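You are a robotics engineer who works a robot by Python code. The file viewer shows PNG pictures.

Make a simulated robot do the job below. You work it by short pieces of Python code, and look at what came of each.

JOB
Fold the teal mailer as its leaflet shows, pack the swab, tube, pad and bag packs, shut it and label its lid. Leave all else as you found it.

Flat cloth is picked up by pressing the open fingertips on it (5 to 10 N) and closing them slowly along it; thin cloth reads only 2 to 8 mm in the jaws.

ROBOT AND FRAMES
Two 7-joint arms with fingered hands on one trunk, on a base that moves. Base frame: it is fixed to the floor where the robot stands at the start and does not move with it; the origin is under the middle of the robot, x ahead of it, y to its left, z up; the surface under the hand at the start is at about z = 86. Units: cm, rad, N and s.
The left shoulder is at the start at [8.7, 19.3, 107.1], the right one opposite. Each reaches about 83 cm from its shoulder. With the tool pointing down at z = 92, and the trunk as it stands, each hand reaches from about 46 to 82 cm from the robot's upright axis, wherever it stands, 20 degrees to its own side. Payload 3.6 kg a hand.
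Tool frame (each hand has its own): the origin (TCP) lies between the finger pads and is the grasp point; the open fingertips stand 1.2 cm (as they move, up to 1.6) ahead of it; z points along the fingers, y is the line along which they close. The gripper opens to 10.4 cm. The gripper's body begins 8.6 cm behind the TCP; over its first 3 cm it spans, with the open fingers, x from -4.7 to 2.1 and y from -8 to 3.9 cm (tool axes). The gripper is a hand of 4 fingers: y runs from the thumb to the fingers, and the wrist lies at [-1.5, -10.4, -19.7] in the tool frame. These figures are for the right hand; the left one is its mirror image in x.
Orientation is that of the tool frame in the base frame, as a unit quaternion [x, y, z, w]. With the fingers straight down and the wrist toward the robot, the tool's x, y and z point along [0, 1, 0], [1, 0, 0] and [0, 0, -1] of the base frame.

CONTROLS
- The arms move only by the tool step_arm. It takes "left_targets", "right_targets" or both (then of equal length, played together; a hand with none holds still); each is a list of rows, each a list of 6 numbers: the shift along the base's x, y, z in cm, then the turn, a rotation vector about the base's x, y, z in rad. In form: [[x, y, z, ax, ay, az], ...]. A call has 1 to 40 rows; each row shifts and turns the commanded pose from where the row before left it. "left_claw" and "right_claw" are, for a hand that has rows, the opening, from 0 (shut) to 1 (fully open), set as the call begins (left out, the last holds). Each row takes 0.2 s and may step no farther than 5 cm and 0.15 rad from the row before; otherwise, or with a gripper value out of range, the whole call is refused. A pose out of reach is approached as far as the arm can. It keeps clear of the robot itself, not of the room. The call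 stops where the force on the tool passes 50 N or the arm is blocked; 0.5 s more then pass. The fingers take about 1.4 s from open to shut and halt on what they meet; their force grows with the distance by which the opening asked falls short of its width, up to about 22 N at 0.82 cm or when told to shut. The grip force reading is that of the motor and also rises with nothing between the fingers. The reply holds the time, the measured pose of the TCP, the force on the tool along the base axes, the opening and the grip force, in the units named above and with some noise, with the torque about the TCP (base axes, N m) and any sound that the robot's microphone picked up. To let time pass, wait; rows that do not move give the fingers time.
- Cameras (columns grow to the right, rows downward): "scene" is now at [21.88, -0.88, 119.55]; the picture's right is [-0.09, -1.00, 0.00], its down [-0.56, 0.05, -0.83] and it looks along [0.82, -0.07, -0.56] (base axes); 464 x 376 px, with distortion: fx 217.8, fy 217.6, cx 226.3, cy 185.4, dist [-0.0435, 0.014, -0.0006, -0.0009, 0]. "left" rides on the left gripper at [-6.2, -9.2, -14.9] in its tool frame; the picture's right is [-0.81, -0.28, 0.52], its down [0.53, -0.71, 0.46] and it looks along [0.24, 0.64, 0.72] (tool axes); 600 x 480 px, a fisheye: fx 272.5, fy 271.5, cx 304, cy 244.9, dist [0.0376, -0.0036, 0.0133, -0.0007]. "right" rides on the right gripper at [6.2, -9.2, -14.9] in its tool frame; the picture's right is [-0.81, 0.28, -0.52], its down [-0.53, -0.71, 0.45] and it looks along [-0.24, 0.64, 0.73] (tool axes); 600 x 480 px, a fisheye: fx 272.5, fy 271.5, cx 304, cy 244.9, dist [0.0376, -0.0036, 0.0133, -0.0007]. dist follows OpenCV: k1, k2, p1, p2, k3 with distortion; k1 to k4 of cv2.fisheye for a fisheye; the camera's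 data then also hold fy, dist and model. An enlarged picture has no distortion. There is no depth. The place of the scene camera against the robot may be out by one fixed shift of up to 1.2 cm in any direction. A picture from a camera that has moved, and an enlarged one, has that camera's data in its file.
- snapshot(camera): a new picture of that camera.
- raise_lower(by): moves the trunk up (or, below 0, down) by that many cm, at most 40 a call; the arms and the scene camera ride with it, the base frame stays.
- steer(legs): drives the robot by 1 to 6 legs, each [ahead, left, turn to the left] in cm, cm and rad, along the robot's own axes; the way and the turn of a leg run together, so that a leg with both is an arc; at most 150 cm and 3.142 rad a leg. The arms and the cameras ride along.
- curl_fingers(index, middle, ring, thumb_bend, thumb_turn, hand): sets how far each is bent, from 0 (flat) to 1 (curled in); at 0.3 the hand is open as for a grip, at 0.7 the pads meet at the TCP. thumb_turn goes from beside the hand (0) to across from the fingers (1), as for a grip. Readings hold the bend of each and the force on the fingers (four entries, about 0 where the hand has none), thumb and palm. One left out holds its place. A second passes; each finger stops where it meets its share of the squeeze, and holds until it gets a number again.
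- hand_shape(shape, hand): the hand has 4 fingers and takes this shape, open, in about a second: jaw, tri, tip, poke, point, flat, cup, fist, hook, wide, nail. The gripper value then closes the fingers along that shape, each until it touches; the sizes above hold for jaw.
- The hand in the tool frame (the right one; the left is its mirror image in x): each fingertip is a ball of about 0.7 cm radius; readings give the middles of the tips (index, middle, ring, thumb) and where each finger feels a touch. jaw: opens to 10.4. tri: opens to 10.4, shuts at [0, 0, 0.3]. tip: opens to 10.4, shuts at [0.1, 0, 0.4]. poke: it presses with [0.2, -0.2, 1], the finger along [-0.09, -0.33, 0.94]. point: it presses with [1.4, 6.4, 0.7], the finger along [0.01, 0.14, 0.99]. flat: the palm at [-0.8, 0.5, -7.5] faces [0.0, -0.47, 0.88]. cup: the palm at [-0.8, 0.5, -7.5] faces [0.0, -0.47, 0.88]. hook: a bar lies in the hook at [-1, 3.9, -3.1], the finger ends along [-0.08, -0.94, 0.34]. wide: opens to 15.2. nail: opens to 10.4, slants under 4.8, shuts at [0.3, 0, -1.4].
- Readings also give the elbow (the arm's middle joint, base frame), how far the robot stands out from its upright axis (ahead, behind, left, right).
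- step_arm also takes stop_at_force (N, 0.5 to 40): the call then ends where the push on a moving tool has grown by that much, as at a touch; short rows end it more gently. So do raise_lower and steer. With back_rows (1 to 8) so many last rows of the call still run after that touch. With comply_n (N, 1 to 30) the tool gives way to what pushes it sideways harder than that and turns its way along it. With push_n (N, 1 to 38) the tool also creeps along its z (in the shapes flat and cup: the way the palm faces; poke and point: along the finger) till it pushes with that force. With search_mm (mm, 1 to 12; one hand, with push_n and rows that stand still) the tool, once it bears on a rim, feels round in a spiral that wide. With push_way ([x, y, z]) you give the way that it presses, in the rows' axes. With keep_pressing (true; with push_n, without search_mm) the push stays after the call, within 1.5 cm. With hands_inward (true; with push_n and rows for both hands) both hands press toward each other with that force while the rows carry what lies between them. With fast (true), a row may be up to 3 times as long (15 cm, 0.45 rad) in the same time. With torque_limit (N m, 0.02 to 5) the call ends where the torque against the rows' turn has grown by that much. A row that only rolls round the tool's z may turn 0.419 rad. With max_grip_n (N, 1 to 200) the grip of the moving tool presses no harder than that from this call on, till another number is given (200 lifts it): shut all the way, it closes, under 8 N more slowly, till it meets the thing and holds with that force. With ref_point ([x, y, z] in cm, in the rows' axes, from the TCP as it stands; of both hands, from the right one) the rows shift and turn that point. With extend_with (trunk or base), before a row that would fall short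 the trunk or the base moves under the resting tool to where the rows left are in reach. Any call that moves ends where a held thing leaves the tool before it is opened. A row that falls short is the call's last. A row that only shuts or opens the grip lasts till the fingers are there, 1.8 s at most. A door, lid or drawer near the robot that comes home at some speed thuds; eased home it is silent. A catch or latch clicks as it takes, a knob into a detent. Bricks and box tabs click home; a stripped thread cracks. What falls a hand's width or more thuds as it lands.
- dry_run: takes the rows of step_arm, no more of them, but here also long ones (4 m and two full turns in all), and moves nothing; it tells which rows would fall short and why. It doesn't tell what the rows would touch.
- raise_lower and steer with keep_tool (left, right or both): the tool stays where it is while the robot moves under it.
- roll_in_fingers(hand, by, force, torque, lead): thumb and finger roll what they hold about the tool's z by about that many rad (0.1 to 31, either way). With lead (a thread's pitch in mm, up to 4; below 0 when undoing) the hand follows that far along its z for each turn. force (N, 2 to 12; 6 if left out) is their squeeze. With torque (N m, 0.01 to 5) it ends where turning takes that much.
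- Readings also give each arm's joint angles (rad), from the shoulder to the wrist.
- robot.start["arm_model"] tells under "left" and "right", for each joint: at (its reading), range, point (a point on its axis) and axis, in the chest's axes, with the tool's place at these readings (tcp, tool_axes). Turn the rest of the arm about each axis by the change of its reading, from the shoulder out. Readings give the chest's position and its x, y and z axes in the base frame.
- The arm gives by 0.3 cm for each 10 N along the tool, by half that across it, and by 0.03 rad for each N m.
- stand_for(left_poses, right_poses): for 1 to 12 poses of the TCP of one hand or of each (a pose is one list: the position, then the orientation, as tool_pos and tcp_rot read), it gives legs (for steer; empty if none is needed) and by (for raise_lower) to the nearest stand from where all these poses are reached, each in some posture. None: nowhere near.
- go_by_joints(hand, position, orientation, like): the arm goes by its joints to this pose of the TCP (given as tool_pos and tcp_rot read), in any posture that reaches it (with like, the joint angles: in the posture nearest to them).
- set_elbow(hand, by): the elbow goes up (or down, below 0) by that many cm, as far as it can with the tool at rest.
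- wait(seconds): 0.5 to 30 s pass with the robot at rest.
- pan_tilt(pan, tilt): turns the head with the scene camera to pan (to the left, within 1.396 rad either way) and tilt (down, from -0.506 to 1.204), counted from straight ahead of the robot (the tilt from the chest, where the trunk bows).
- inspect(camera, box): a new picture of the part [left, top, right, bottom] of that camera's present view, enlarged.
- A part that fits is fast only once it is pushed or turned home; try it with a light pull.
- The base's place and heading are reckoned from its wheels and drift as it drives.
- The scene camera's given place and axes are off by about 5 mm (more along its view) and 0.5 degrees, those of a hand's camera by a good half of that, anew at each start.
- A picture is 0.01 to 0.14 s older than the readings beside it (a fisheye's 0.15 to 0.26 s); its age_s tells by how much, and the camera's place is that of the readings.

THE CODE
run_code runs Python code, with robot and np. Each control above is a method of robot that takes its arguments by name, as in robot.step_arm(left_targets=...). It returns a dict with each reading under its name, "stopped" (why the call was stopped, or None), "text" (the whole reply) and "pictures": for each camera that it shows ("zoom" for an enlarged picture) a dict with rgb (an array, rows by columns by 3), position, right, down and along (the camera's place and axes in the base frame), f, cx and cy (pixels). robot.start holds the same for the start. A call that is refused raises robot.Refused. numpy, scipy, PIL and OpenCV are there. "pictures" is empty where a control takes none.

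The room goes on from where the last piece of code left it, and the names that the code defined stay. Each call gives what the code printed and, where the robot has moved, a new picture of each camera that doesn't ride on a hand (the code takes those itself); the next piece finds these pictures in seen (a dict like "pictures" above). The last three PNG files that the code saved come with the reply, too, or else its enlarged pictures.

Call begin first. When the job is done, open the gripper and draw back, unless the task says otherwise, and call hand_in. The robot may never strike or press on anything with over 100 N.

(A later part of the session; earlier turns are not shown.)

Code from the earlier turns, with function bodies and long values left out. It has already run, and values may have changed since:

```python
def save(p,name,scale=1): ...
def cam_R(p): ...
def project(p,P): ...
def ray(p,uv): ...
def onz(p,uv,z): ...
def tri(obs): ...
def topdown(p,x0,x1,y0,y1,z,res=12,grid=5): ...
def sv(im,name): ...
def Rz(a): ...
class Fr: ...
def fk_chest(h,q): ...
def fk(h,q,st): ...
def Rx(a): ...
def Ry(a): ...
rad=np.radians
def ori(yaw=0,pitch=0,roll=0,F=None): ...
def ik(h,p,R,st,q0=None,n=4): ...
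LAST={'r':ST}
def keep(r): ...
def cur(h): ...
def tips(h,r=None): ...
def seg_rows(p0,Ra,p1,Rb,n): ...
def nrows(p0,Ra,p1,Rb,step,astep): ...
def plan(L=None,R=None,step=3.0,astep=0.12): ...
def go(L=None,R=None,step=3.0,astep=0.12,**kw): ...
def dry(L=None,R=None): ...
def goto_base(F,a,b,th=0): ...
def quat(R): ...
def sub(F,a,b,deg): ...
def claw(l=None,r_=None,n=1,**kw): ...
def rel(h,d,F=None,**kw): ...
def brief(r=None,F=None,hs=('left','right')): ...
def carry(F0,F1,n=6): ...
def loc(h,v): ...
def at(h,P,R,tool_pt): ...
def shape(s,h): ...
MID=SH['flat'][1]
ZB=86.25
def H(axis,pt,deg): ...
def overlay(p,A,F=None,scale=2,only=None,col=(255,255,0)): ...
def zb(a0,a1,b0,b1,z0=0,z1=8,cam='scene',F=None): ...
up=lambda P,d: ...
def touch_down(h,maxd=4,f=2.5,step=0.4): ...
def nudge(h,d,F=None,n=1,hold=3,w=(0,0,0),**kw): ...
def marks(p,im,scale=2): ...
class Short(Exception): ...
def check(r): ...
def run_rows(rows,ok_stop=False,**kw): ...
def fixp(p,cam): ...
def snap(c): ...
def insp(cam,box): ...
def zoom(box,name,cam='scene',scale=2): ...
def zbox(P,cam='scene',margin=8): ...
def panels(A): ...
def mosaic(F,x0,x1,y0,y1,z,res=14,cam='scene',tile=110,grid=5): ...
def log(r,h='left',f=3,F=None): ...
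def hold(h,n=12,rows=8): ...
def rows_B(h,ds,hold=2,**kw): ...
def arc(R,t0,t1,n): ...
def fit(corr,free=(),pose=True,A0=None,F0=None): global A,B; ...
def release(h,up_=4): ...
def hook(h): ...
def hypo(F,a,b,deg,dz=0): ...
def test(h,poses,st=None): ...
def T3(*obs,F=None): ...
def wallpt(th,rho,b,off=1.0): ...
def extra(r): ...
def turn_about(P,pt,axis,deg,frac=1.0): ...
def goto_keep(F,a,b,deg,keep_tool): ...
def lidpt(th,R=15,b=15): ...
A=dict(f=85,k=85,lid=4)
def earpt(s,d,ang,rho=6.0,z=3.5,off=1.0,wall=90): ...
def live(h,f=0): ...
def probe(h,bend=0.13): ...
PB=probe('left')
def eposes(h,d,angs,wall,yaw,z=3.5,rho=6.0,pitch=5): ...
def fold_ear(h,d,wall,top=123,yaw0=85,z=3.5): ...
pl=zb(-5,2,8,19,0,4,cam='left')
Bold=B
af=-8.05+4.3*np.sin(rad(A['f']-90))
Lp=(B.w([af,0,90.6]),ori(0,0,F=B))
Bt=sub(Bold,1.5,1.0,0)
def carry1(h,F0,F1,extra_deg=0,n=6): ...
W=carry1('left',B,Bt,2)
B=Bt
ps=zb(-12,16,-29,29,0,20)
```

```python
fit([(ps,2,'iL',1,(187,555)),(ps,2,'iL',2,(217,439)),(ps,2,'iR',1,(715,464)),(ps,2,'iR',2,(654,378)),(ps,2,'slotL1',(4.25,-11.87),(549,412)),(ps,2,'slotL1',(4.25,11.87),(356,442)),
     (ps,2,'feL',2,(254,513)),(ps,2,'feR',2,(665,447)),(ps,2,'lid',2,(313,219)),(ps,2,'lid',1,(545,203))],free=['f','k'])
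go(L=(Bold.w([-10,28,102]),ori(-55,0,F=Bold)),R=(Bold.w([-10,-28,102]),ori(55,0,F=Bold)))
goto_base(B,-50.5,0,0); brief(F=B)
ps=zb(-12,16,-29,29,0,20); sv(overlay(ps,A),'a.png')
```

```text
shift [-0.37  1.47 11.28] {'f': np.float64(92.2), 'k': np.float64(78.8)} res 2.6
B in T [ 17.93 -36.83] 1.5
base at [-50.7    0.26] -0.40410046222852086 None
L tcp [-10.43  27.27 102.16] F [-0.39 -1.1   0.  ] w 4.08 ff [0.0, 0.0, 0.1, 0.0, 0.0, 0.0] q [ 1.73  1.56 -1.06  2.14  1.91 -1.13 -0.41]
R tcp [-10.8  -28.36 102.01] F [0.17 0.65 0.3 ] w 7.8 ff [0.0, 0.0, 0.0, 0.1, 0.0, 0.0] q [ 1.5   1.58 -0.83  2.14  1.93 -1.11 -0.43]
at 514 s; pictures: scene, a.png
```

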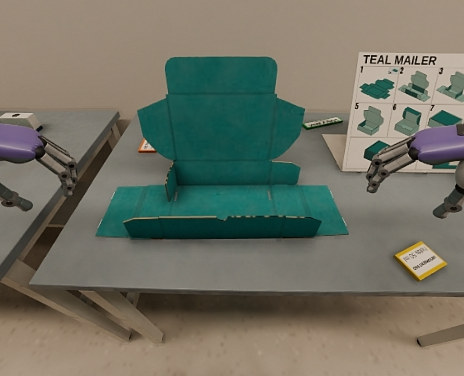

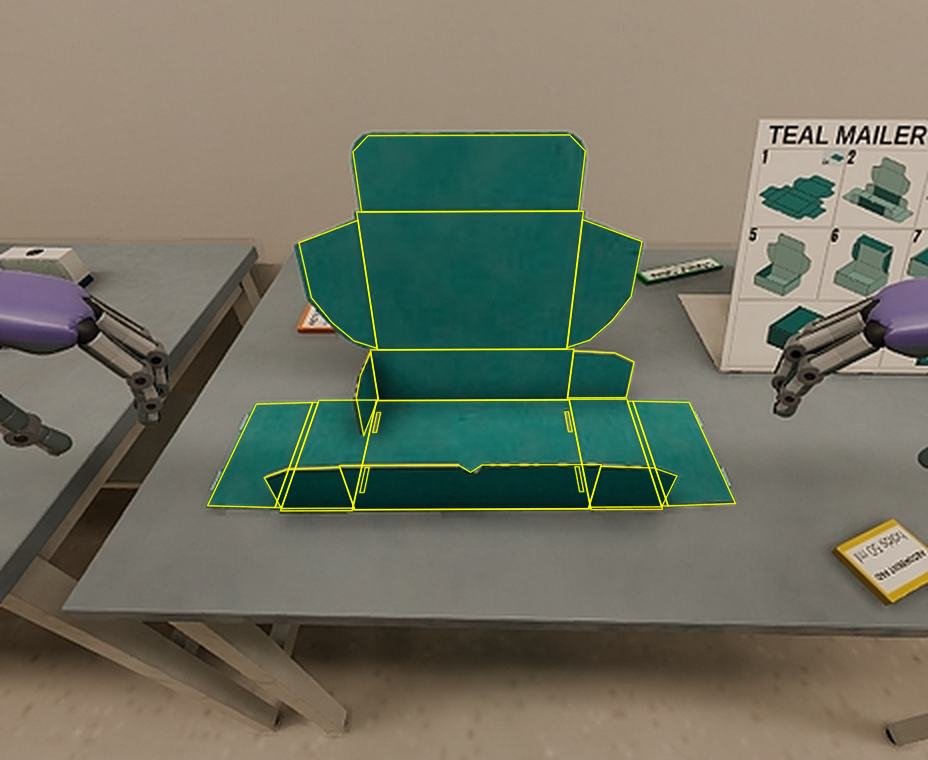

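```python
def hold_base(h,a=1.0,b=4.0,n=16,yaw=85):
    s=1 if h=='left' else -1
    Hp=(B.w([a,s*b,89.3]),ori(-s*yaw,0,F=B))
    go(**{h[0].upper():[(B.w([-2,s*14,100]),ori(-s*70,0,F=B)),up(Hp,9),Hp]}); touch_down(h); hold(h,n); print(B.l(tips(h))[[1,3]])
hold_base('right')
PB=probe('left')
def fmax(r,h): return max(r[h+'_finger forces'])
def fold_ear(h,d,wall,top=123,yaw0=85,z=3.5,pitch=5,lim=4.5,angs=(5,15,25,40,55,70,90,108)):
    s=1 if h=='left' else -1; K=h[0].upper()
    P0=eposes(h,d,[-12],wall,yaw0,z,pitch=pitch)[0]; out=(P0[0]+B.R@[0,5*s,0],P0[1])
    go(**{K:[up(out,5),up(out,0.5),P0]},step=2); log(LAST['r'],h,0)
    k=('ke' if d>0 else 'fe')+K; bb=(-5,29) if s>0 else (-29,5); prev=-12
    for a_ in tuple(angs)+(top,):
        r=go(**{K:eposes(h,d,[(a_+prev)/2,a_],wall,90 if a_>30 else yaw0,z,pitch=pitch)},step=1.0); print(a_,end=' '); log(r,h,0); prev=a_
        if fmax(r,h)>lim:
            ps=zb(-10,14,*bb,0,12); sv(marks(ps,overlay(ps,{**A,k:a_})),'a.png'); print('JAM'); return False
    keep(robot.wait(seconds=1.5))
    ps=zb(-10,14,*bb,0,12); sv(marks(ps,overlay(ps,{**A,k:top})),'a.png')
    go(**{K:eposes(h,d,[105,90,75],wall,90,z,pitch=pitch)},step=1.0)
    nudge(h,[0,5*s,1],F=B,n=2)
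    ps=zb(-10,14,*bb,0,12); sv(marks(ps,overlay(ps,{**A,k:90})),'b.png'); return True
fold_ear('left',-1,91,yaw0=85,z=1.25,pitch=-12)
```

```text
hold right [0.0, 11.9, 0.0, 0.0, 4.8, 0.1] [-1.9, -0.5, 17.2]
[[ 2.57  0.67 87.12]
 [ 0.66 -8.51 87.12]]
[-0.88, 8.18, -0.98] [-0.88, 8.18, -0.98] [-0.88, 8.18, -0.98] [0.12, 1.0, 1.0, 0.99, 0.87]
tip [-10.    17.75  87.57] F [ 0.41 -0.02 -0.4 ] ff [0.0, 0.0, 0.0, 0.0, 0.1, 0.0] touch None other [0.1, 6.9, 0.1, 0.0, 10.0, 0.0]
5 tip [-8.64 18.22 87.35] F [ 0.08  0.63 -0.3 ] ff [0.4, 0.1, 0.0, 0.0, 0.1, 0.0] touch [[-0.35, 8.34, -1.01]] other [0.0, 10.9, 0.1, 0.0, 5.3, 0.0]
15 tip [-7.15 18.31 87.56] F [-0.56 -1.24  0.7 ] ff [0.9, 0.0, 0.0, 0.0, 0.0, 0.0] touch [[-0.39, 8.44, -0.82]] other [0.0, 10.1, 0.1, 0.1, 6.2, 0.1]
25 tip [-6.5  18.38 87.36] F [-1.22 -0.04 -0.2 ] ff [1.1, 0.0, 0.0, 0.0, 0.0, 0.0] touch [[-0.37, 8.49, -0.45]] other [0.0, 11.0, 0.1, 0.0, 4.9, 0.1]
40 tip [-5.08 16.64 87.83] F [-1.16  1.19 -0.5 ] ff [1.2, 0.0, 0.0, 0.0, 0.1, 0.1] touch [[-0.63, 9.62, -1.33]] other [0.0, 7.4, 0.0, 0.0, 9.0, 0.1]
55 tip [-3.61 15.65 87.97] F [-0.32  0.55  0.3 ] ff [1.1, 0.0, 0.1, 0.0, 0.1, 0.0] touch [[-0.54, 9.63, -1.43]] other [0.1, 9.8, 0.0, 0.0, 5.6, 0.1]
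70 tip [-2.6 14.6 87.6] F [-0.54  1.63 -0.4 ] ff [0.8, 0.0, 0.0, 0.0, 0.0, 0.0] touch [[-0.44, 9.52, -1.41]] other [0.1, 11.6, 0.1, 0.0, 4.7, 0.1]
90 tip [-1.41 12.34 87.96] F [-0.12  0.08 -1.4 ] ff [0.7, 0.0, 0.0, 0.0, 0.0, 0.0] touch [[-0.94, 9.69, -1.46]] other [0.0, 12.9, 0.1, 0.0, 2.9, 0.0]
108 tip [-1.18 10.22 88.04] F [-0.2   0.47 -0.7 ] ff [0.7, 0.0, 0.0, 0.0, 0.0, 0.0] touch [[-0.58, 9.8, -1.68]] other [0.1, 11.7, 0.0, 0.0, 4.6, 0.0]
123 tip [-1.31  8.66 87.91] F [ 0.39  0.59 -0.5 ] ff [0.7, 0.0, 0.1, 0.0, 0.0, 0.0] touch [[-0.35, 9.31, -1.98]] other [0.0, 9.8, 0.0, 0.0, 5.6, 0.0]
at 542 s; pictures: scene, a.png, b.png
```

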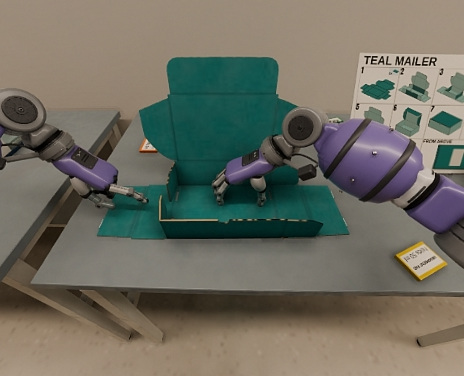

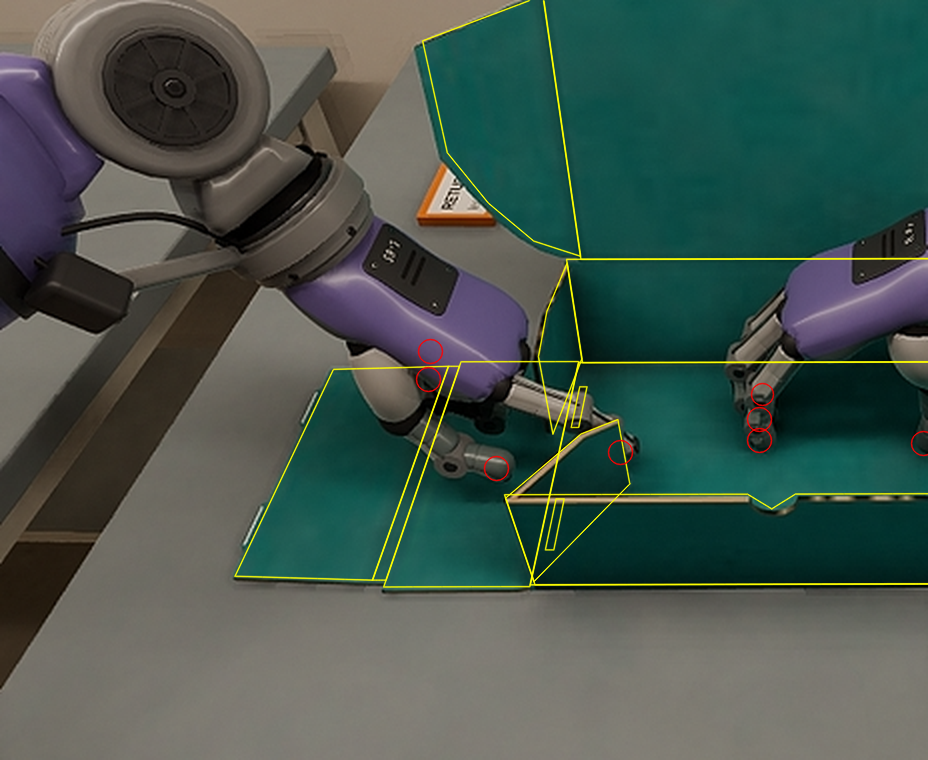

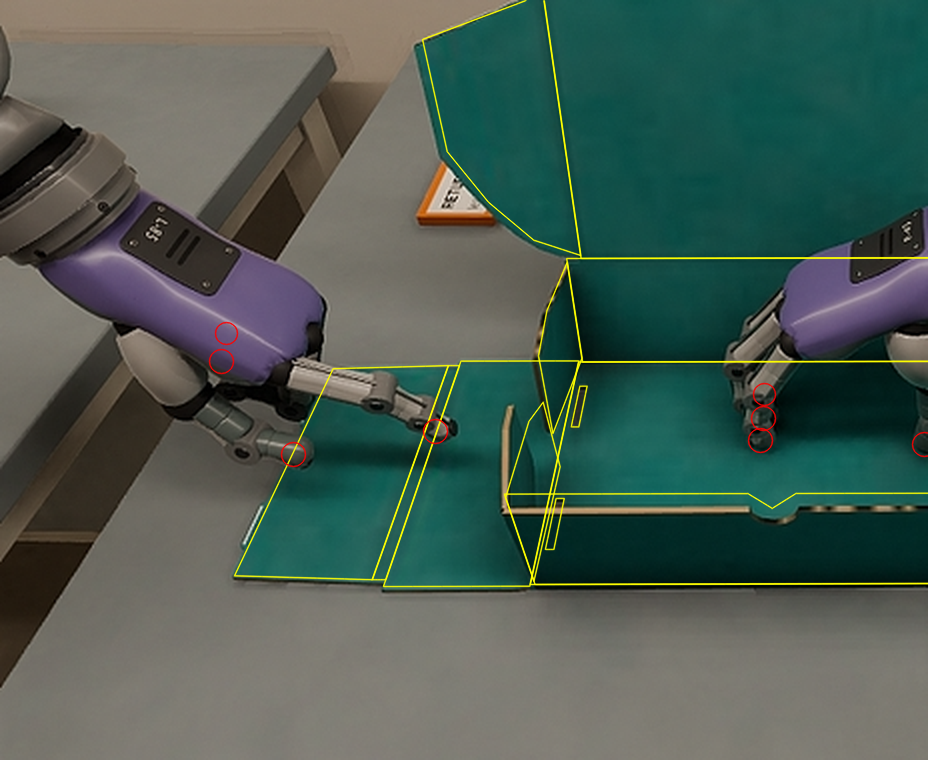

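```python
def re_ear(h,d,wall,top,z=1.6,pitch=-10,rho=5.0,lim=4.5):
    global PB
    s=1 if h=='left' else -1; K=h[0].upper(); k=('ke' if d>0 else 'fe')+K; bb=(-5,29) if s>0 else (-29,5)
    for a_ in (65,90,110,122,top):
        PB=0.5*(PB+live(h))
        r=go(**{K:eposes(h,d,[a_],wall,90,z,rho=rho,pitch=pitch)},step=1.0); print(a_,end=' '); log(r,h,0)
        if fmax(r,h)>lim: print('JAM'); return False
    keep(robot.wait(seconds=2))
    ps=zb(-10,14,*bb,0,12); sv(marks(ps,overlay(ps,{**A,k:top})),'a.png')
    go(**{K:eposes(h,d,[110,90,70],wall,90,z,rho=rho,pitch=pitch)},step=1.0)
    nudge(h,[0,5*s,1],F=B,n=2)
    ps=zb(-10,14,*bb,0,12); sv(marks(ps,overlay(ps,{**A,k:90})),'b.png'); return True
A['f']=87
re_ear('left',-1,88,131)
```

```text
65 tip [-3.35 14.11 88.92] F [-0.35 -0.28 -0.3 ] ff [0.0, 0.1, 0.1, 0.0, 0.0, 0.0] touch None other [0.0, 11.1, 0.0, 0.1, 6.4, 0.0]
90 tip [-2.33 12.79 88.54] F [0.16 0.24 0.2 ] ff [0.2, 0.0, 0.1, 0.0, 0.0, 0.0] touch None other [0.0, 11.1, 0.0, 0.0, 5.4, 0.1]
110 tip [-2.8  11.05 88.17] F [ 0.9  1.1 -1.1] ff [0.5, 0.0, 0.0, 0.0, 0.0, 0.0] touch [[0.2, 10.32, -2.65]] other [0.1, 7.8, 0.0, 0.0, 8.5, 0.0]
122 tip [-3.18 10.12 88.29] F [-0.06  0.29 -0.9 ] ff [0.5, 0.0, 0.0, 0.0, 0.0, 0.0] touch [[-0.07, 10.16, -3.78]] other [0.0, 10.2, 0.0, 0.1, 5.8, 0.1]
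131 tip [-3.48  9.3  88.6 ] F [ 0.65  0.34 -0.4 ] ff [0.8, 0.0, 0.0, 0.0, 0.0, 0.0] touch [[0.05, 10.22, -3.91]] other [0.1, 12.1, 0.0, 0.0, 4.5, 0.0]
at 552 s; pictures: scene, a.png, b.png
```

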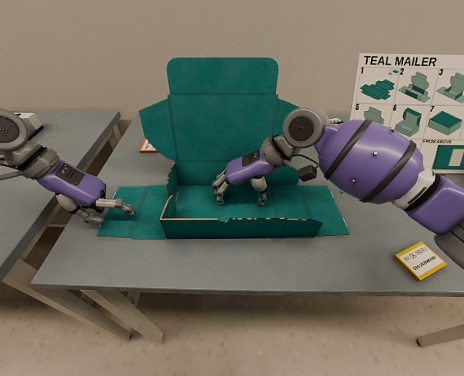

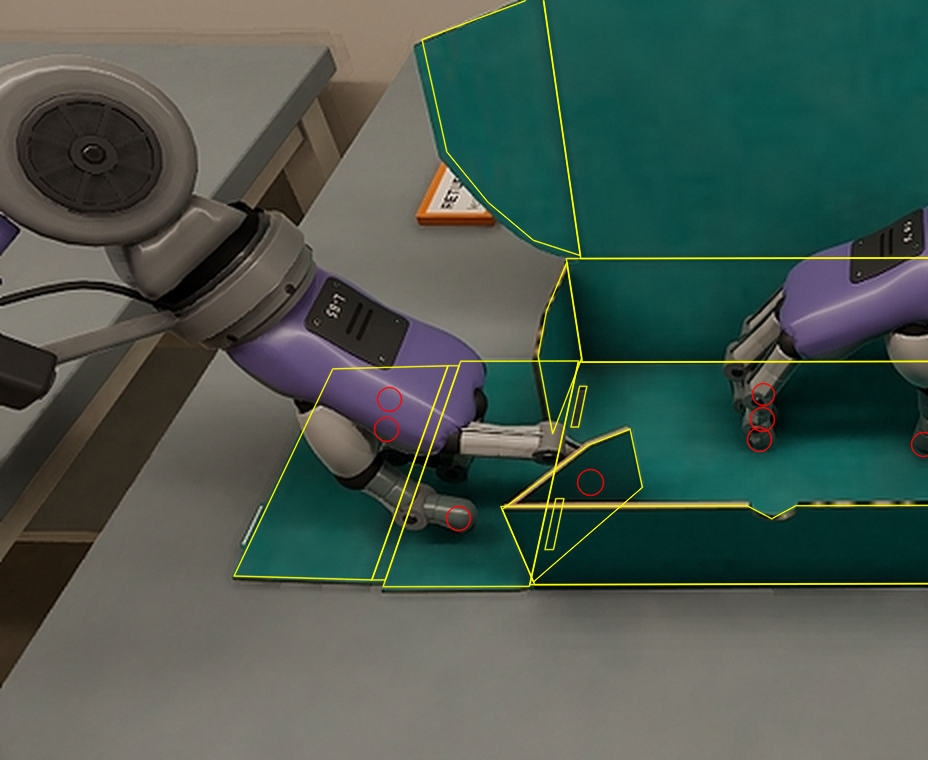

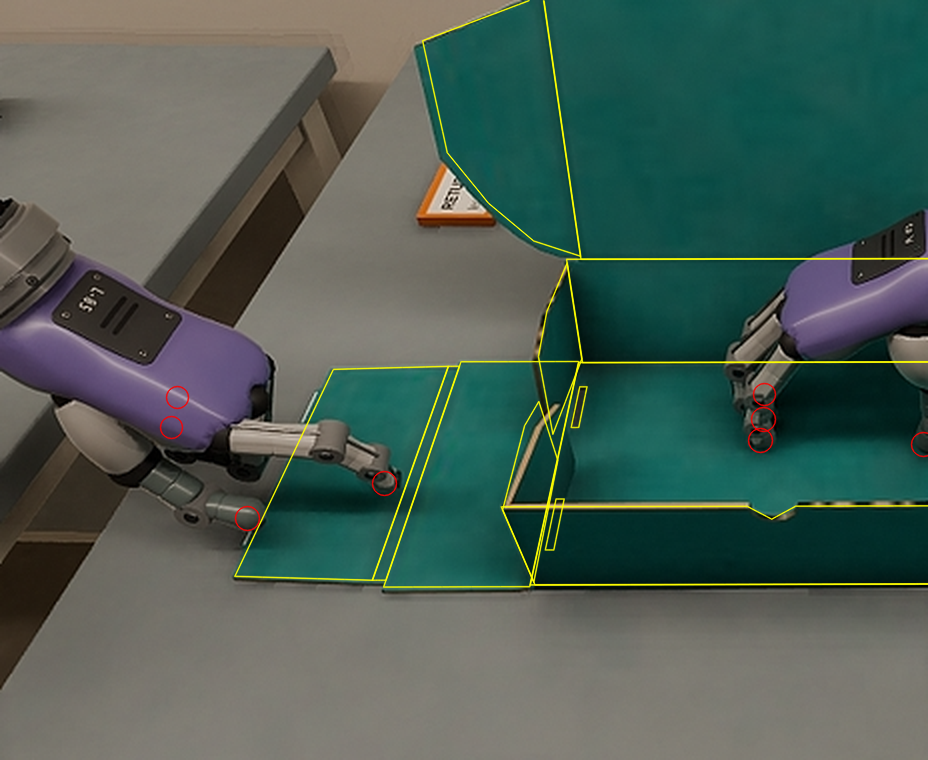

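```python
A['feL']=95
go(L=at('left',B.w([-4,22,98]),ori(-80,0,F=B),PB))
release('right',4)
go(R=[(B.w([0,-4,99]),ori(80,0,F=B)),(B.w([-3,-30,98]),ori(80,0,F=B))])
go(L=(B.w([-4,20,100]),ori(-70,0,F=B)))
shape('jaw','left'); claw(0.75)
hold_base('left')
PB=probe('right')
def fold_ear(h,d,wall,top=126,yaw0=85,z=3.0,pitch=-5,lim=4.0,angs=(5,15,25,40,55,70,90,108),rho=5.4):
    global PB
    s=1 if h=='left' else -1; K=h[0].upper()
    P0=eposes(h,d,[-14],wall,yaw0,z,rho=rho,pitch=pitch)[0]; out=(P0[0]+B.R@[0,5*s,0],P0[1])
    go(**{K:[up(out,5),up(out,0.5),P0]},step=2); log(LAST['r'],h,0)
    k=('ke' if d>0 else 'fe')+K; bb=(-5,29) if s>0 else (-29,5); prev=-12
    for a_ in tuple(angs)+(top-8,top):
        if a_>50: PB=0.5*(PB+live(h))
        r=go(**{K:eposes(h,d,[(a_+prev)/2,a_],wall,90 if a_>30 else yaw0,z,rho=rho,pitch=pitch)},step=1.0); print(a_,end=' '); log(r,h,0); prev=a_
        if fmax(r,h)>lim:
            ps=zb(-10,14,*bb,0,12); sv(marks(ps,overlay(ps,{**A,k:a_})),'a.png'); print('JAM'); return False
    keep(robot.wait(seconds=1.5))
    ps=zb(-10,14,*bb,0,12); sv(marks(ps,overlay(ps,{**A,k:top})),'a.png')
    go(**{K:eposes(h,d,[105,90,70],wall,90,z,rho=rho,pitch=pitch)},step=1.0)
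    nudge(h,[0,5*s,1],F=B,n=2)
    ps=zb(-10,14,*bb,0,12); sv(marks(ps,overlay(ps,{**A,k:90})),'b.png'); return True
test('right',eposes('right',1,[-14],79,82,3.0,pitch=-5))
fold_ear('right',1,79,yaw0=82,top=125)
```

```text
hold left [3.7, 3.5, 0.1, 0.0, 9.7, 0.0] [-0.9, -0.3, 16.3]
[[ 2.5  -0.77 87.06]
 [ 0.63  8.27 87.06]]
[0.92, 8.42, -1.12] [0.92, 8.19, -0.99] [0.91, 8.1, -1.01] [0.13, 1.0, 0.99, 1.0, 0.87]
right [ 10.62 -25.88  88.43] ok 0.53 [ 1.7   0.61 -1.    0.83  1.66 -1.48 -1.33]
tip [ 10.8  -17.08  88.89] F [-0.45  0.72 -1.  ] ff [0.0, 0.0, 0.0, 0.0, 0.0, 0.0] touch None other [0.1, 7.5, 0.0, 0.1, 7.5, 0.1]
5 tip [  8.74 -17.34  89.  ] F [-0.04 -0.82  0.6 ] ff [0.4, 0.0, 0.0, 0.1, 0.0, 0.1] touch [[1.64, 6.38, -3.89]] other [0.3, 7.9, 0.0, 0.1, 7.0, 0.0]
15 tip [  8.18 -18.19  89.07] F [ 0.8   0.57 -0.4 ] ff [0.5, 0.0, 0.0, 0.0, 0.0, 0.0] touch [[1.66, 6.35, -3.24]] other [0.3, 7.8, 0.0, 0.0, 7.1, 0.1]
25 tip [  7.35 -16.75  89.78] F [1.12 0.53 0.3 ] ff [0.6, 0.0, 0.0, 0.0, 0.1, 0.1] touch [[1.58, 7.35, -3.0]] other [0.2, 7.3, 0.1, 0.0, 8.0, 0.1]
40 tip [  6.12 -16.5   89.85] F [ 1.31  0.06 -1.1 ] ff [1.5, 0.0, 0.1, 0.0, 0.1, 0.0] touch [[1.04, 9.19, -1.14]] other [0.2, 7.5, 0.1, 0.1, 7.9, 0.0]
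55 tip [  4.72 -15.81  89.96] F [ 1.22 -0.47 -0.4 ] ff [0.9, 0.0, 0.0, 0.1, 0.0, 0.0] touch [[1.09, 9.19, -1.03]] other [0.2, 8.0, 0.1, 0.0, 7.1, 0.0]
70 tip [  3.86 -14.96  90.14] F [ 1.06 -0.19 -0.6 ] ff [1.2, 0.1, 0.1, 0.0, 0.0, 0.0] touch [[1.16, 9.21, -0.97]] other [0.2, 7.8, 0.0, 0.0, 7.6, 0.0]
90 tip [  3.09 -12.97  90.31] F [-0.23 -0.35 -0.8 ] ff [0.9, 0.0, 0.0, 0.0, 0.1, 0.0] touch [[1.18, 9.12, -1.05]] other [0.2, 8.1, 0.1, 0.0, 6.9, 0.0]
108 tip [  2.98 -11.4   90.44] F [ 0.63 -1.61  0.6 ] ff [1.0, 0.0, 0.0, 0.1, 0.0, 0.0] touch [[0.31, 9.1, -1.06]] other [0.3, 8.3, 0.1, 0.0, 7.0, 0.0]
117 tip [  3.32 -10.59  89.87] F [ 0.77 -0.25  0.4 ] ff [1.1, 0.1, 0.0, 0.0, 0.0, 0.1] touch [[0.37, 9.22, -1.09]] other [0.3, 7.8, 0.1, 0.0, 7.4, 0.1]
125 tip [ 3.48 -9.75 90.06] F [-0.74 -1.38  1.1 ] ff [1.1, 0.0, 0.0, 0.0, 0.0, 0.1] touch [[0.45, 9.15, -1.09]] other [0.3, 7.5, 0.0, 0.0, 7.9, 0.0]
at 591 s; pictures: scene, a.png, b.png
```

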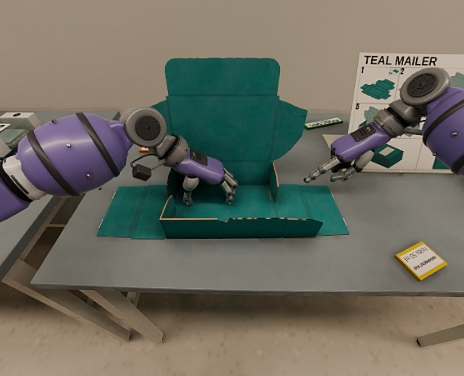

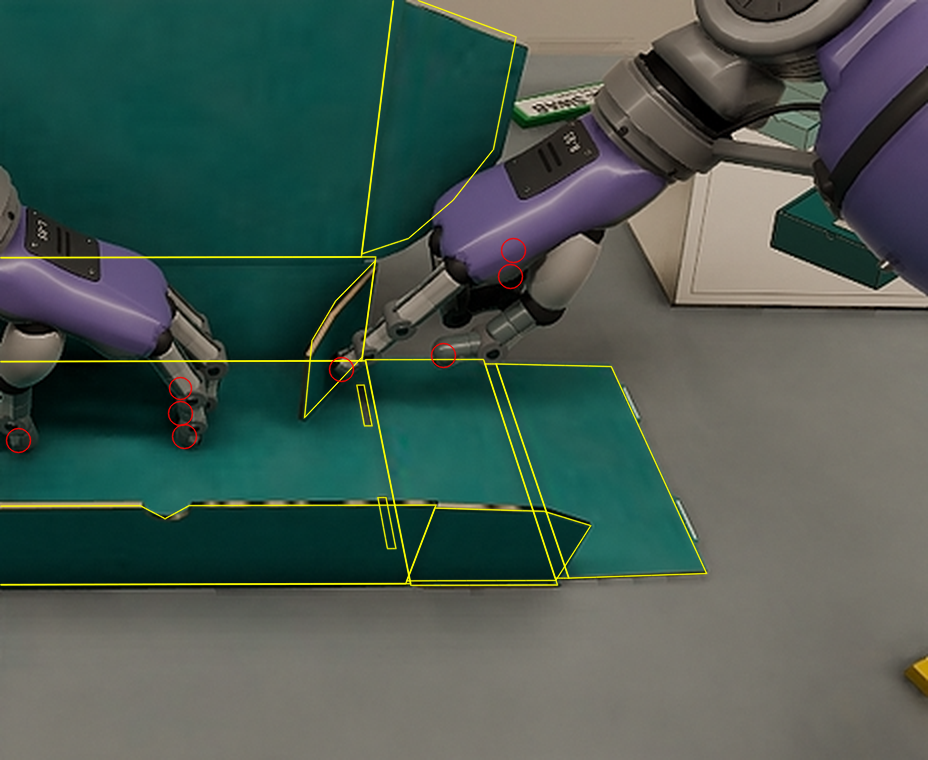

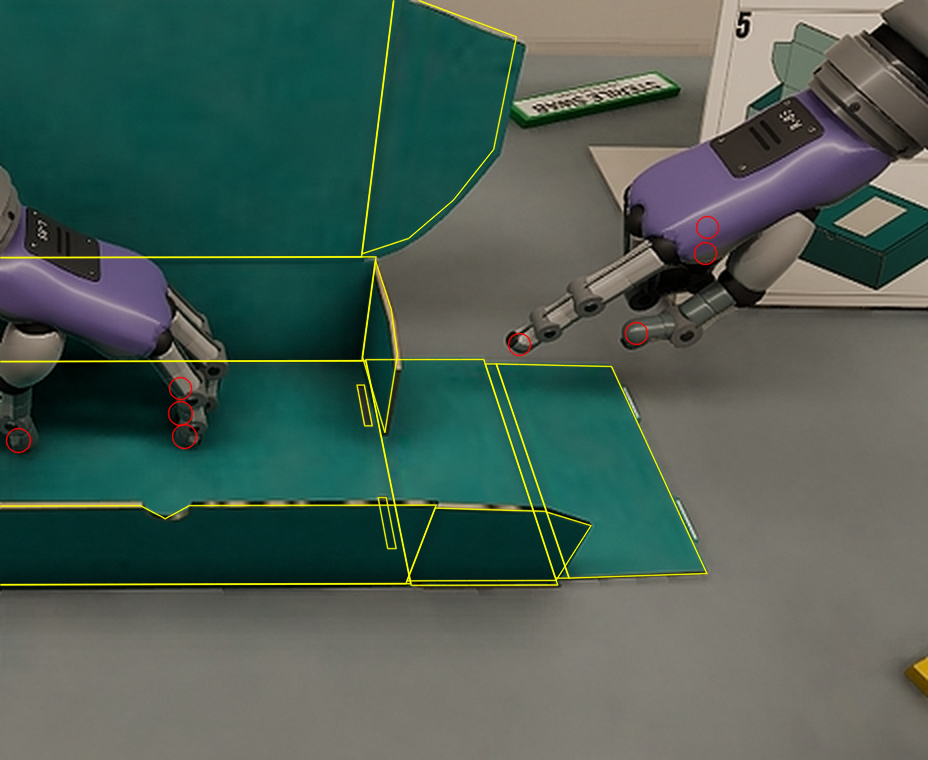

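```python
A['keR']=90
go(R=at('right',B.w([-4,-24,93]),ori(85,-10,F=B),PB))
PB=live('right')
fold_ear('right',-1,89,yaw0=85,z=1.3,pitch=-12,top=125,rho=5.3)
```

```text
tip [-10.15 -16.99  87.59] F [1.47 0.3  0.3 ] ff [0.0, 0.1, 0.1, 0.1, 0.0, 0.0] touch None other [0.3, 8.1, 0.1, 0.1, 7.1, 0.0]
5 tip [ -8.28 -17.41  87.75] F [-0.74 -0.87 -0.5 ] ff [0.5, 0.0, 0.0, 0.0, 0.0, 0.0] touch [[0.09, 8.81, -1.47]] other [0.3, 7.7, 0.0, 0.0, 7.4, 0.1]
15 tip [ -7.71 -17.4   87.65] F [-1.49 -0.2   0.1 ] ff [0.7, 0.0, 0.0, 0.0, 0.0, 0.0] touch [[0.2, 9.04, -1.67]] other [0.3, 7.7, 0.1, 0.0, 7.3, 0.0]
25 tip [ -6.55 -17.13  87.77] F [-1.   -0.61  0.  ] ff [1.4, 0.1, 0.0, 0.0, 0.0, 0.1] touch [[0.44, 9.6, -1.49]] other [0.2, 7.7, 0.0, 0.1, 7.5, 0.0]
40 tip [ -5.23 -16.5   87.65] F [-0.18  0.37 -0.3 ] ff [1.2, 0.1, 0.1, 0.0, 0.1, 0.1] touch [[0.45, 9.64, -1.45]] other [0.3, 7.6, 0.0, 0.1, 7.3, 0.0]
55 tip [ -4.09 -16.    87.77] F [ 0.02 -0.1   0.2 ] ff [1.1, 0.0, 0.0, 0.0, 0.0, 0.0] touch [[0.38, 9.58, -1.52]] other [0.2, 7.5, 0.2, 0.0, 7.7, 0.0]
70 tip [ -3.35 -15.    87.68] F [ 0.   -0.51 -0.6 ] ff [0.9, 0.1, 0.0, 0.0, 0.0, 0.1] touch [[0.29, 9.62, -1.39]] other [0.4, 8.0, 0.0, 0.1, 7.0, 0.0]
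90 tip [ -2.49 -13.1   87.51] F [-0.04  0.2   0.3 ] ff [0.8, 0.0, 0.1, 0.0, 0.0, 0.0] touch [[0.25, 9.69, -1.39]] other [0.4, 8.0, 0.0, 0.1, 7.0, 0.0]
108 tip [ -2.52 -11.39  87.64] F [ 0.39 -0.43 -0.2 ] ff [0.8, 0.0, 0.1, 0.0, 0.0, 0.0] touch [[1.07, 9.61, -1.37]] other [0.4, 8.1, 0.0, 0.0, 6.9, 0.0]
117 tip [ -2.7  -10.49  87.82] F [ 0.32 -1.06 -0.3 ] ff [0.7, 0.0, 0.0, 0.0, 0.0, 0.0] touch [[1.09, 9.54, -1.31]] other [0.3, 7.7, 0.1, 0.0, 7.4, 0.0]
125 tip [-2.91 -9.97 87.59] F [ 0.4  -1.45  0.9 ] ff [1.0, 0.0, 0.0, 0.0, 0.0, 0.0] touch [[1.0, 9.62, -1.43]] other [0.3, 7.6, 0.0, 0.0, 8.0, 0.0]
at 608 s; pictures: scene, a.png, b.png
```

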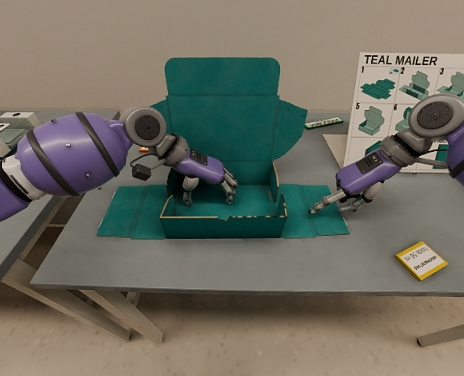

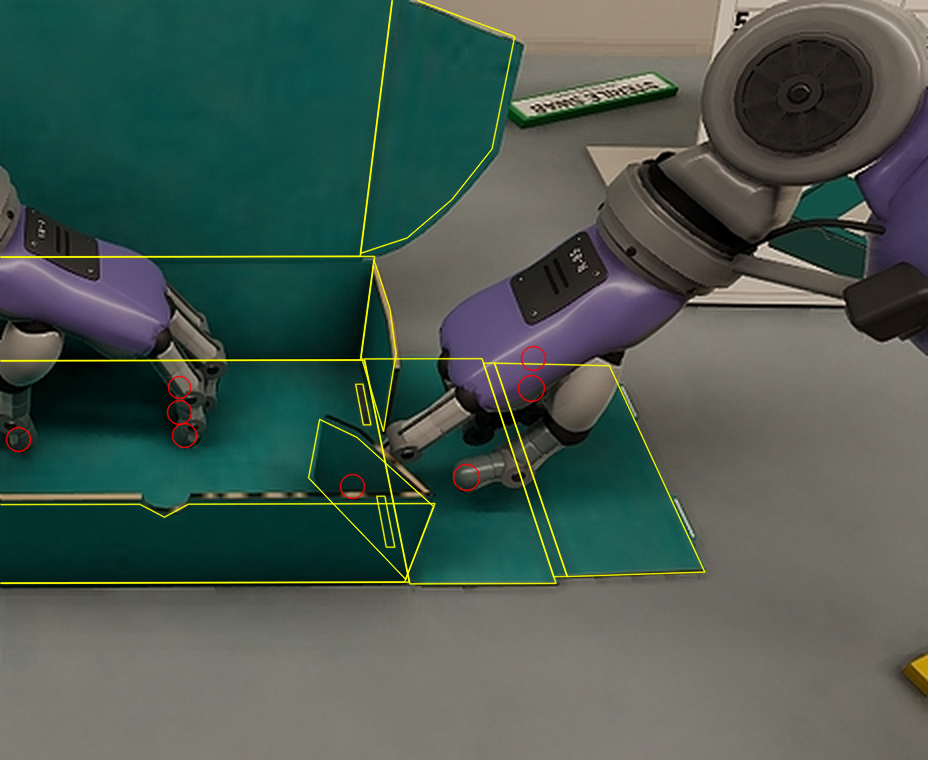

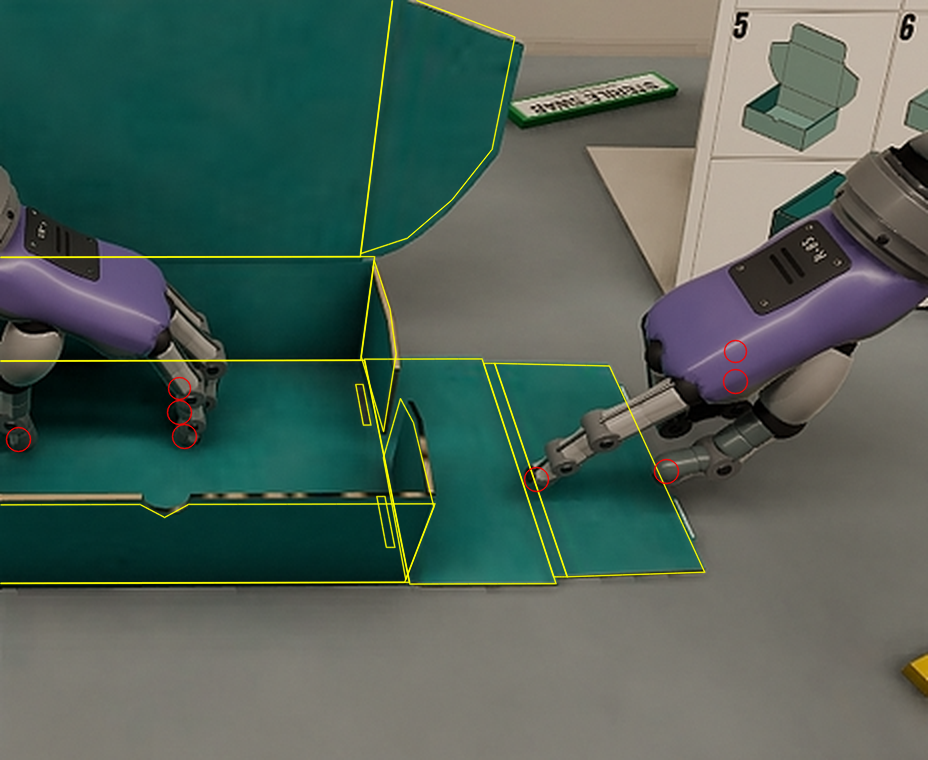

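```python
A['f']=91; A['feR']=88
re_ear('right',-1,91,129,z=1.4,pitch=-12,rho=5.2)
go(R=at('right',B.w([-4,-24,100]),ori(80,-5,F=B),PB))
release('left',4)
go(L=[(B.w([0,4,99]),ori(-80,0,F=B)),(B.w([-6,26,100]),ori(-65,0,F=B))])
ps=zb(-10,14,-29,29,0,10); save(ps,'c.png',2)
```

```text
65 tip [ -3.53 -15.05  87.73] F [1.37 0.79 0.2 ] ff [0.0, 0.0, 0.0, 0.1, 0.0, 0.1] touch None other [0.4, 8.2, 0.1, 0.0, 6.9, 0.1]
90 tip [ -2.69 -13.28  87.71] F [0.76 0.26 0.1 ] ff [0.0, 0.0, 0.0, 0.0, 0.0, 0.1] touch None other [0.3, 7.7, 0.1, 0.1, 7.4, 0.1]
110 tip [ -2.56 -11.18  87.59] F [-0.18 -0.14 -0.2 ] ff [0.3, 0.0, 0.0, 0.0, 0.0, 0.1] touch [[1.07, 9.73, -1.52]] other [0.3, 8.0, 0.0, 0.0, 7.2, 0.0]
122 tip [ -2.86 -10.16  87.68] F [ 0.38 -0.84 -0.3 ] ff [0.7, 0.0, 0.1, 0.0, 0.0, 0.0] touch [[0.97, 9.52, -2.29]] other [0.3, 8.0, 0.0, 0.0, 7.3, 0.1]
129 tip [-3.15 -9.58 87.86] F [ 0.3  -0.45 -0.1 ] ff [0.8, 0.1, 0.0, 0.0, 0.1, 0.0] touch [[0.87, 9.5, -2.49]] other [0.4, 8.3, 0.0, 0.0, 7.0, 0.0]
STOPPED stopped in row 3 (left hand): the held thing left the tool; the commanded pose is now the measured one
at 624 s; pictures: scene, a.png, b.png, c.png
```

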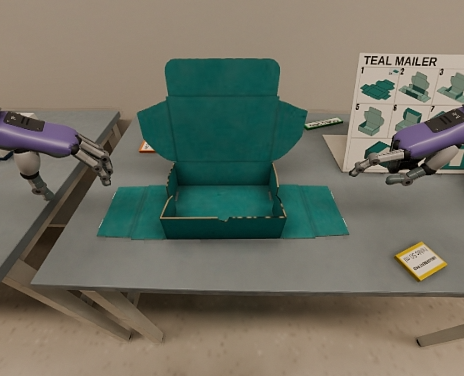

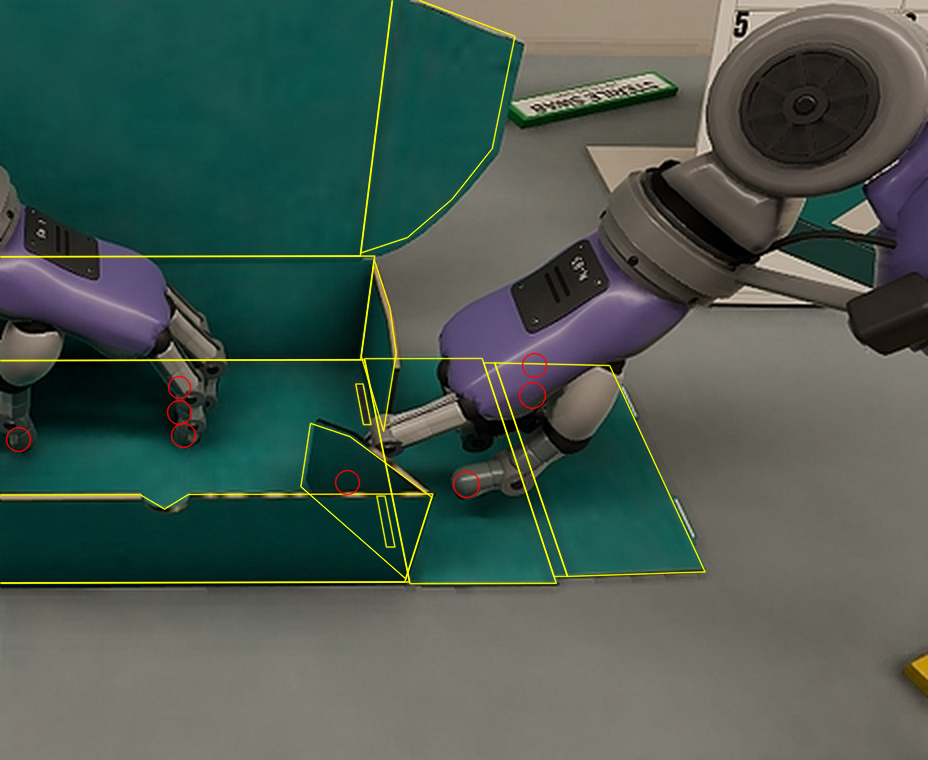

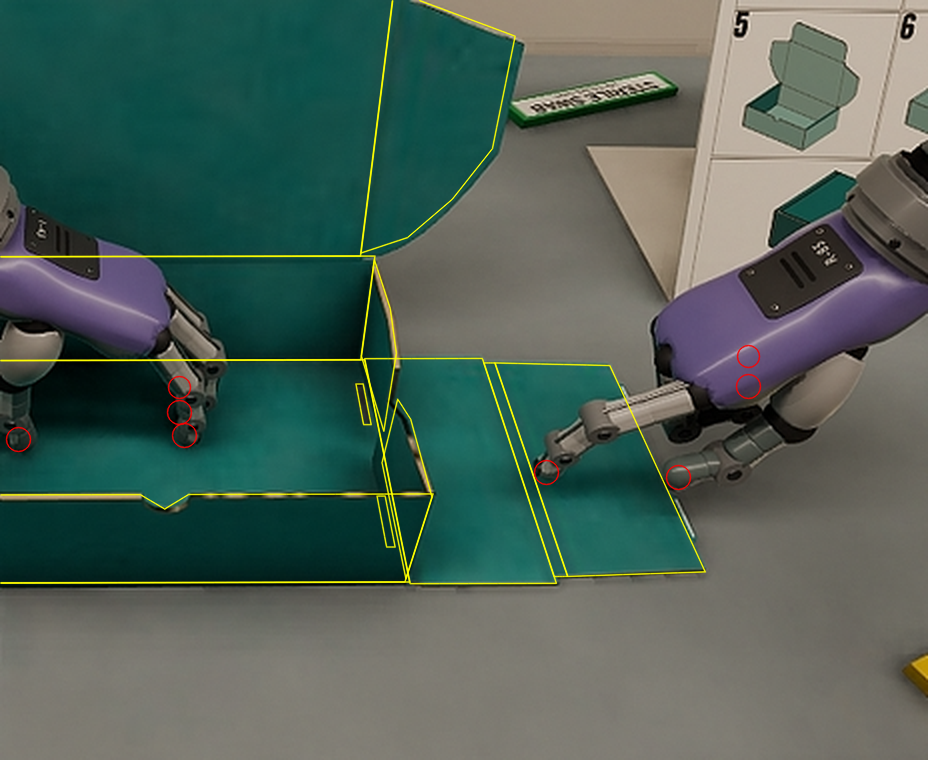

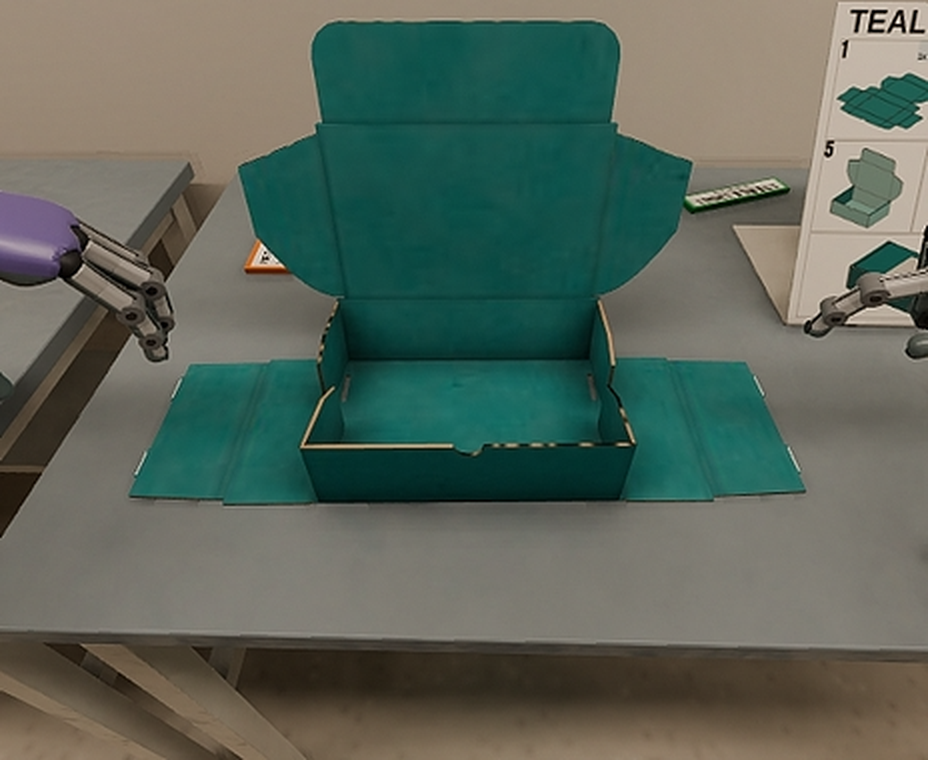

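```python
A.update(feR=92,feL=94,keL=87,keR=90,f=91,k=79)
shape('jaw','right'); claw(r_=0.4); shape('flat','left')
keep(robot.curl_fingers(hand='left',index=0.02,middle=0.02,ring=0.02))
Pp=(B.w([-7.95,5,90.6]),ori(0,6,F=B)); piv=B.w([8.0,0,ZB-0.25]); bax=B.R[:,1]
def sidept(s,th,R,a=0,off=1.0):
    t=rad(th); return B.w([a,s*(12.35+R*np.cos(t)+off*np.sin(t)),ZB+R*np.sin(t)-off*np.cos(t)])
for stn,st in (('now',LAST['r']),('b',hypo(B,-53,4,-8))):
    print(stn)
    test('right',[up(Pp,7),Pp,turn_about(Pp,piv,bax,18,0.5)],st)
    test('left',[at('left',P,ori(y,p_,F=B),MID) for P,y,p_ in [(B.w([-5,31,87]),-80,8),(B.w([-4,20,87]),-80,8),(sidept(1,60,7,-4),-85,5)]],st)
```

```text
now
right [-7.95  5.   97.6 ] ok 0.20 [ 2.05  0.25 -1.6   2.19  0.84 -1.8   1.86]
right [-7.95  5.   90.6 ] ok 0.30 [ 1.98  0.23 -1.79  2.16  0.68 -1.7   1.95]
right [-5.75  5.   95.3 ] ok 0.44 [ 2.13  0.27 -1.69  2.03  1.01 -1.57  1.79]
left [-7.9  40.89 83.52] ok 0.62 [ 1.1   1.31 -0.86  1.28  2.24 -1.32 -1.71]
left [-6.9  29.89 83.52] ok 0.82 [ 0.99  1.23 -0.72  1.61  2.04 -1.14 -1.37]
left [-6.04 26.99 88.87] ok 0.71 [ 1.13  1.18 -0.68  1.7   1.93 -1.3  -1.19]
b
right [-7.95  5.   97.6 ] ok 0.23 [ 1.89  0.24 -1.46  2.12  0.71 -1.78  1.58]
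right [-7.95  5.   90.6 ] ok 0.37 [ 1.87  0.25 -1.67  2.08  0.59 -1.64  1.7 ]
right [-5.75  5.   95.3 ] ok 0.48 [ 2.06  0.24 -1.62  1.93  0.96 -1.52  1.58]
left [-7.9  40.89 83.52] ok 0.42 [ 1.08  1.48 -1.02  1.39  2.44 -1.14 -1.76]
left [-6.9  29.89 83.52] ok 0.68 [ 0.98  1.38 -0.83  1.68  2.18 -0.95 -1.39]
left [-6.04 26.99 88.87] ok 0.75 [ 1.07  1.32 -0.7   1.76  2.   -1.15 -1.16]
at 629 s; pictures: scene
```

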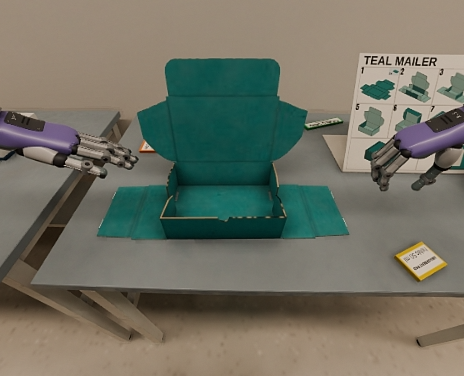

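```python
Rl_=ori(-82,8,F=B)
go(R=[(B.w([-7,-10,101]),ori(35,6,F=B)),up(Pp,7)],L=[at('left',B.w([-4,31,96]),Rl_,MID),at('left',B.w([-4,31,90]),Rl_,MID)])
go(R=Pp,step=1.5); brief(F=B,hs=['right'])
claw(r_=0,max_grip_n=20); keep(robot.wait(seconds=1)); brief(F=B,hs=['right'])
PR0=cur('right')
go(R=[turn_about(PR0,piv,bax,t,0.6) for t in (6,12,18)],step=1.0); brief(F=B)
go(L=at('left',B.w([-4,31,87.2]),Rl_,MID),step=1.0)
ps=zb(-12,14,-5,35,0,10); sv(marks(ps,overlay(ps,A)),'a.png')
pl=zb(-10,10,10,30,0,8,cam='left'); sv(marks(pl,overlay(pl,A,scale=1.5),1.5),'b.png')
```

```text
R tcp [-7.94  4.95 90.46] F [0.27 0.67 0.2 ] w 4.12 ff [0.1, 0.0, 0.0, 0.1, 0.0, 0.1] q [ 1.87  0.26 -1.68  2.16  0.62 -1.78  1.84]
R tcp [-7.94  4.98 90.48] F [-0.07 -0.09 -0.22] w 0.0 ff [14.5, 6.3, 0.6, 0.0, 21.3, 0.0] q [ 1.87  0.26 -1.68  2.16  0.62 -1.78  1.84]
L tcp [-6.71 40.95 86.68] F [ 0.43 -0.63 -0.1 ] w 3.95 ff [0.0, 0.0, 0.0, 0.0, 0.1, 0.0] q [ 1.34  1.32 -1.04  1.26  2.27 -1.38 -1.68]
R tcp [-5.76  4.74 95.46] F [ 0.12 -0.08 -0.7 ] w 0.0 ff [11.6, 7.8, 1.0, 0.0, 20.5, 0.0] q [ 1.95  0.29 -1.49  2.02  0.93 -1.72  1.65]
at 640 s; pictures: scene, a.png, b.png
```

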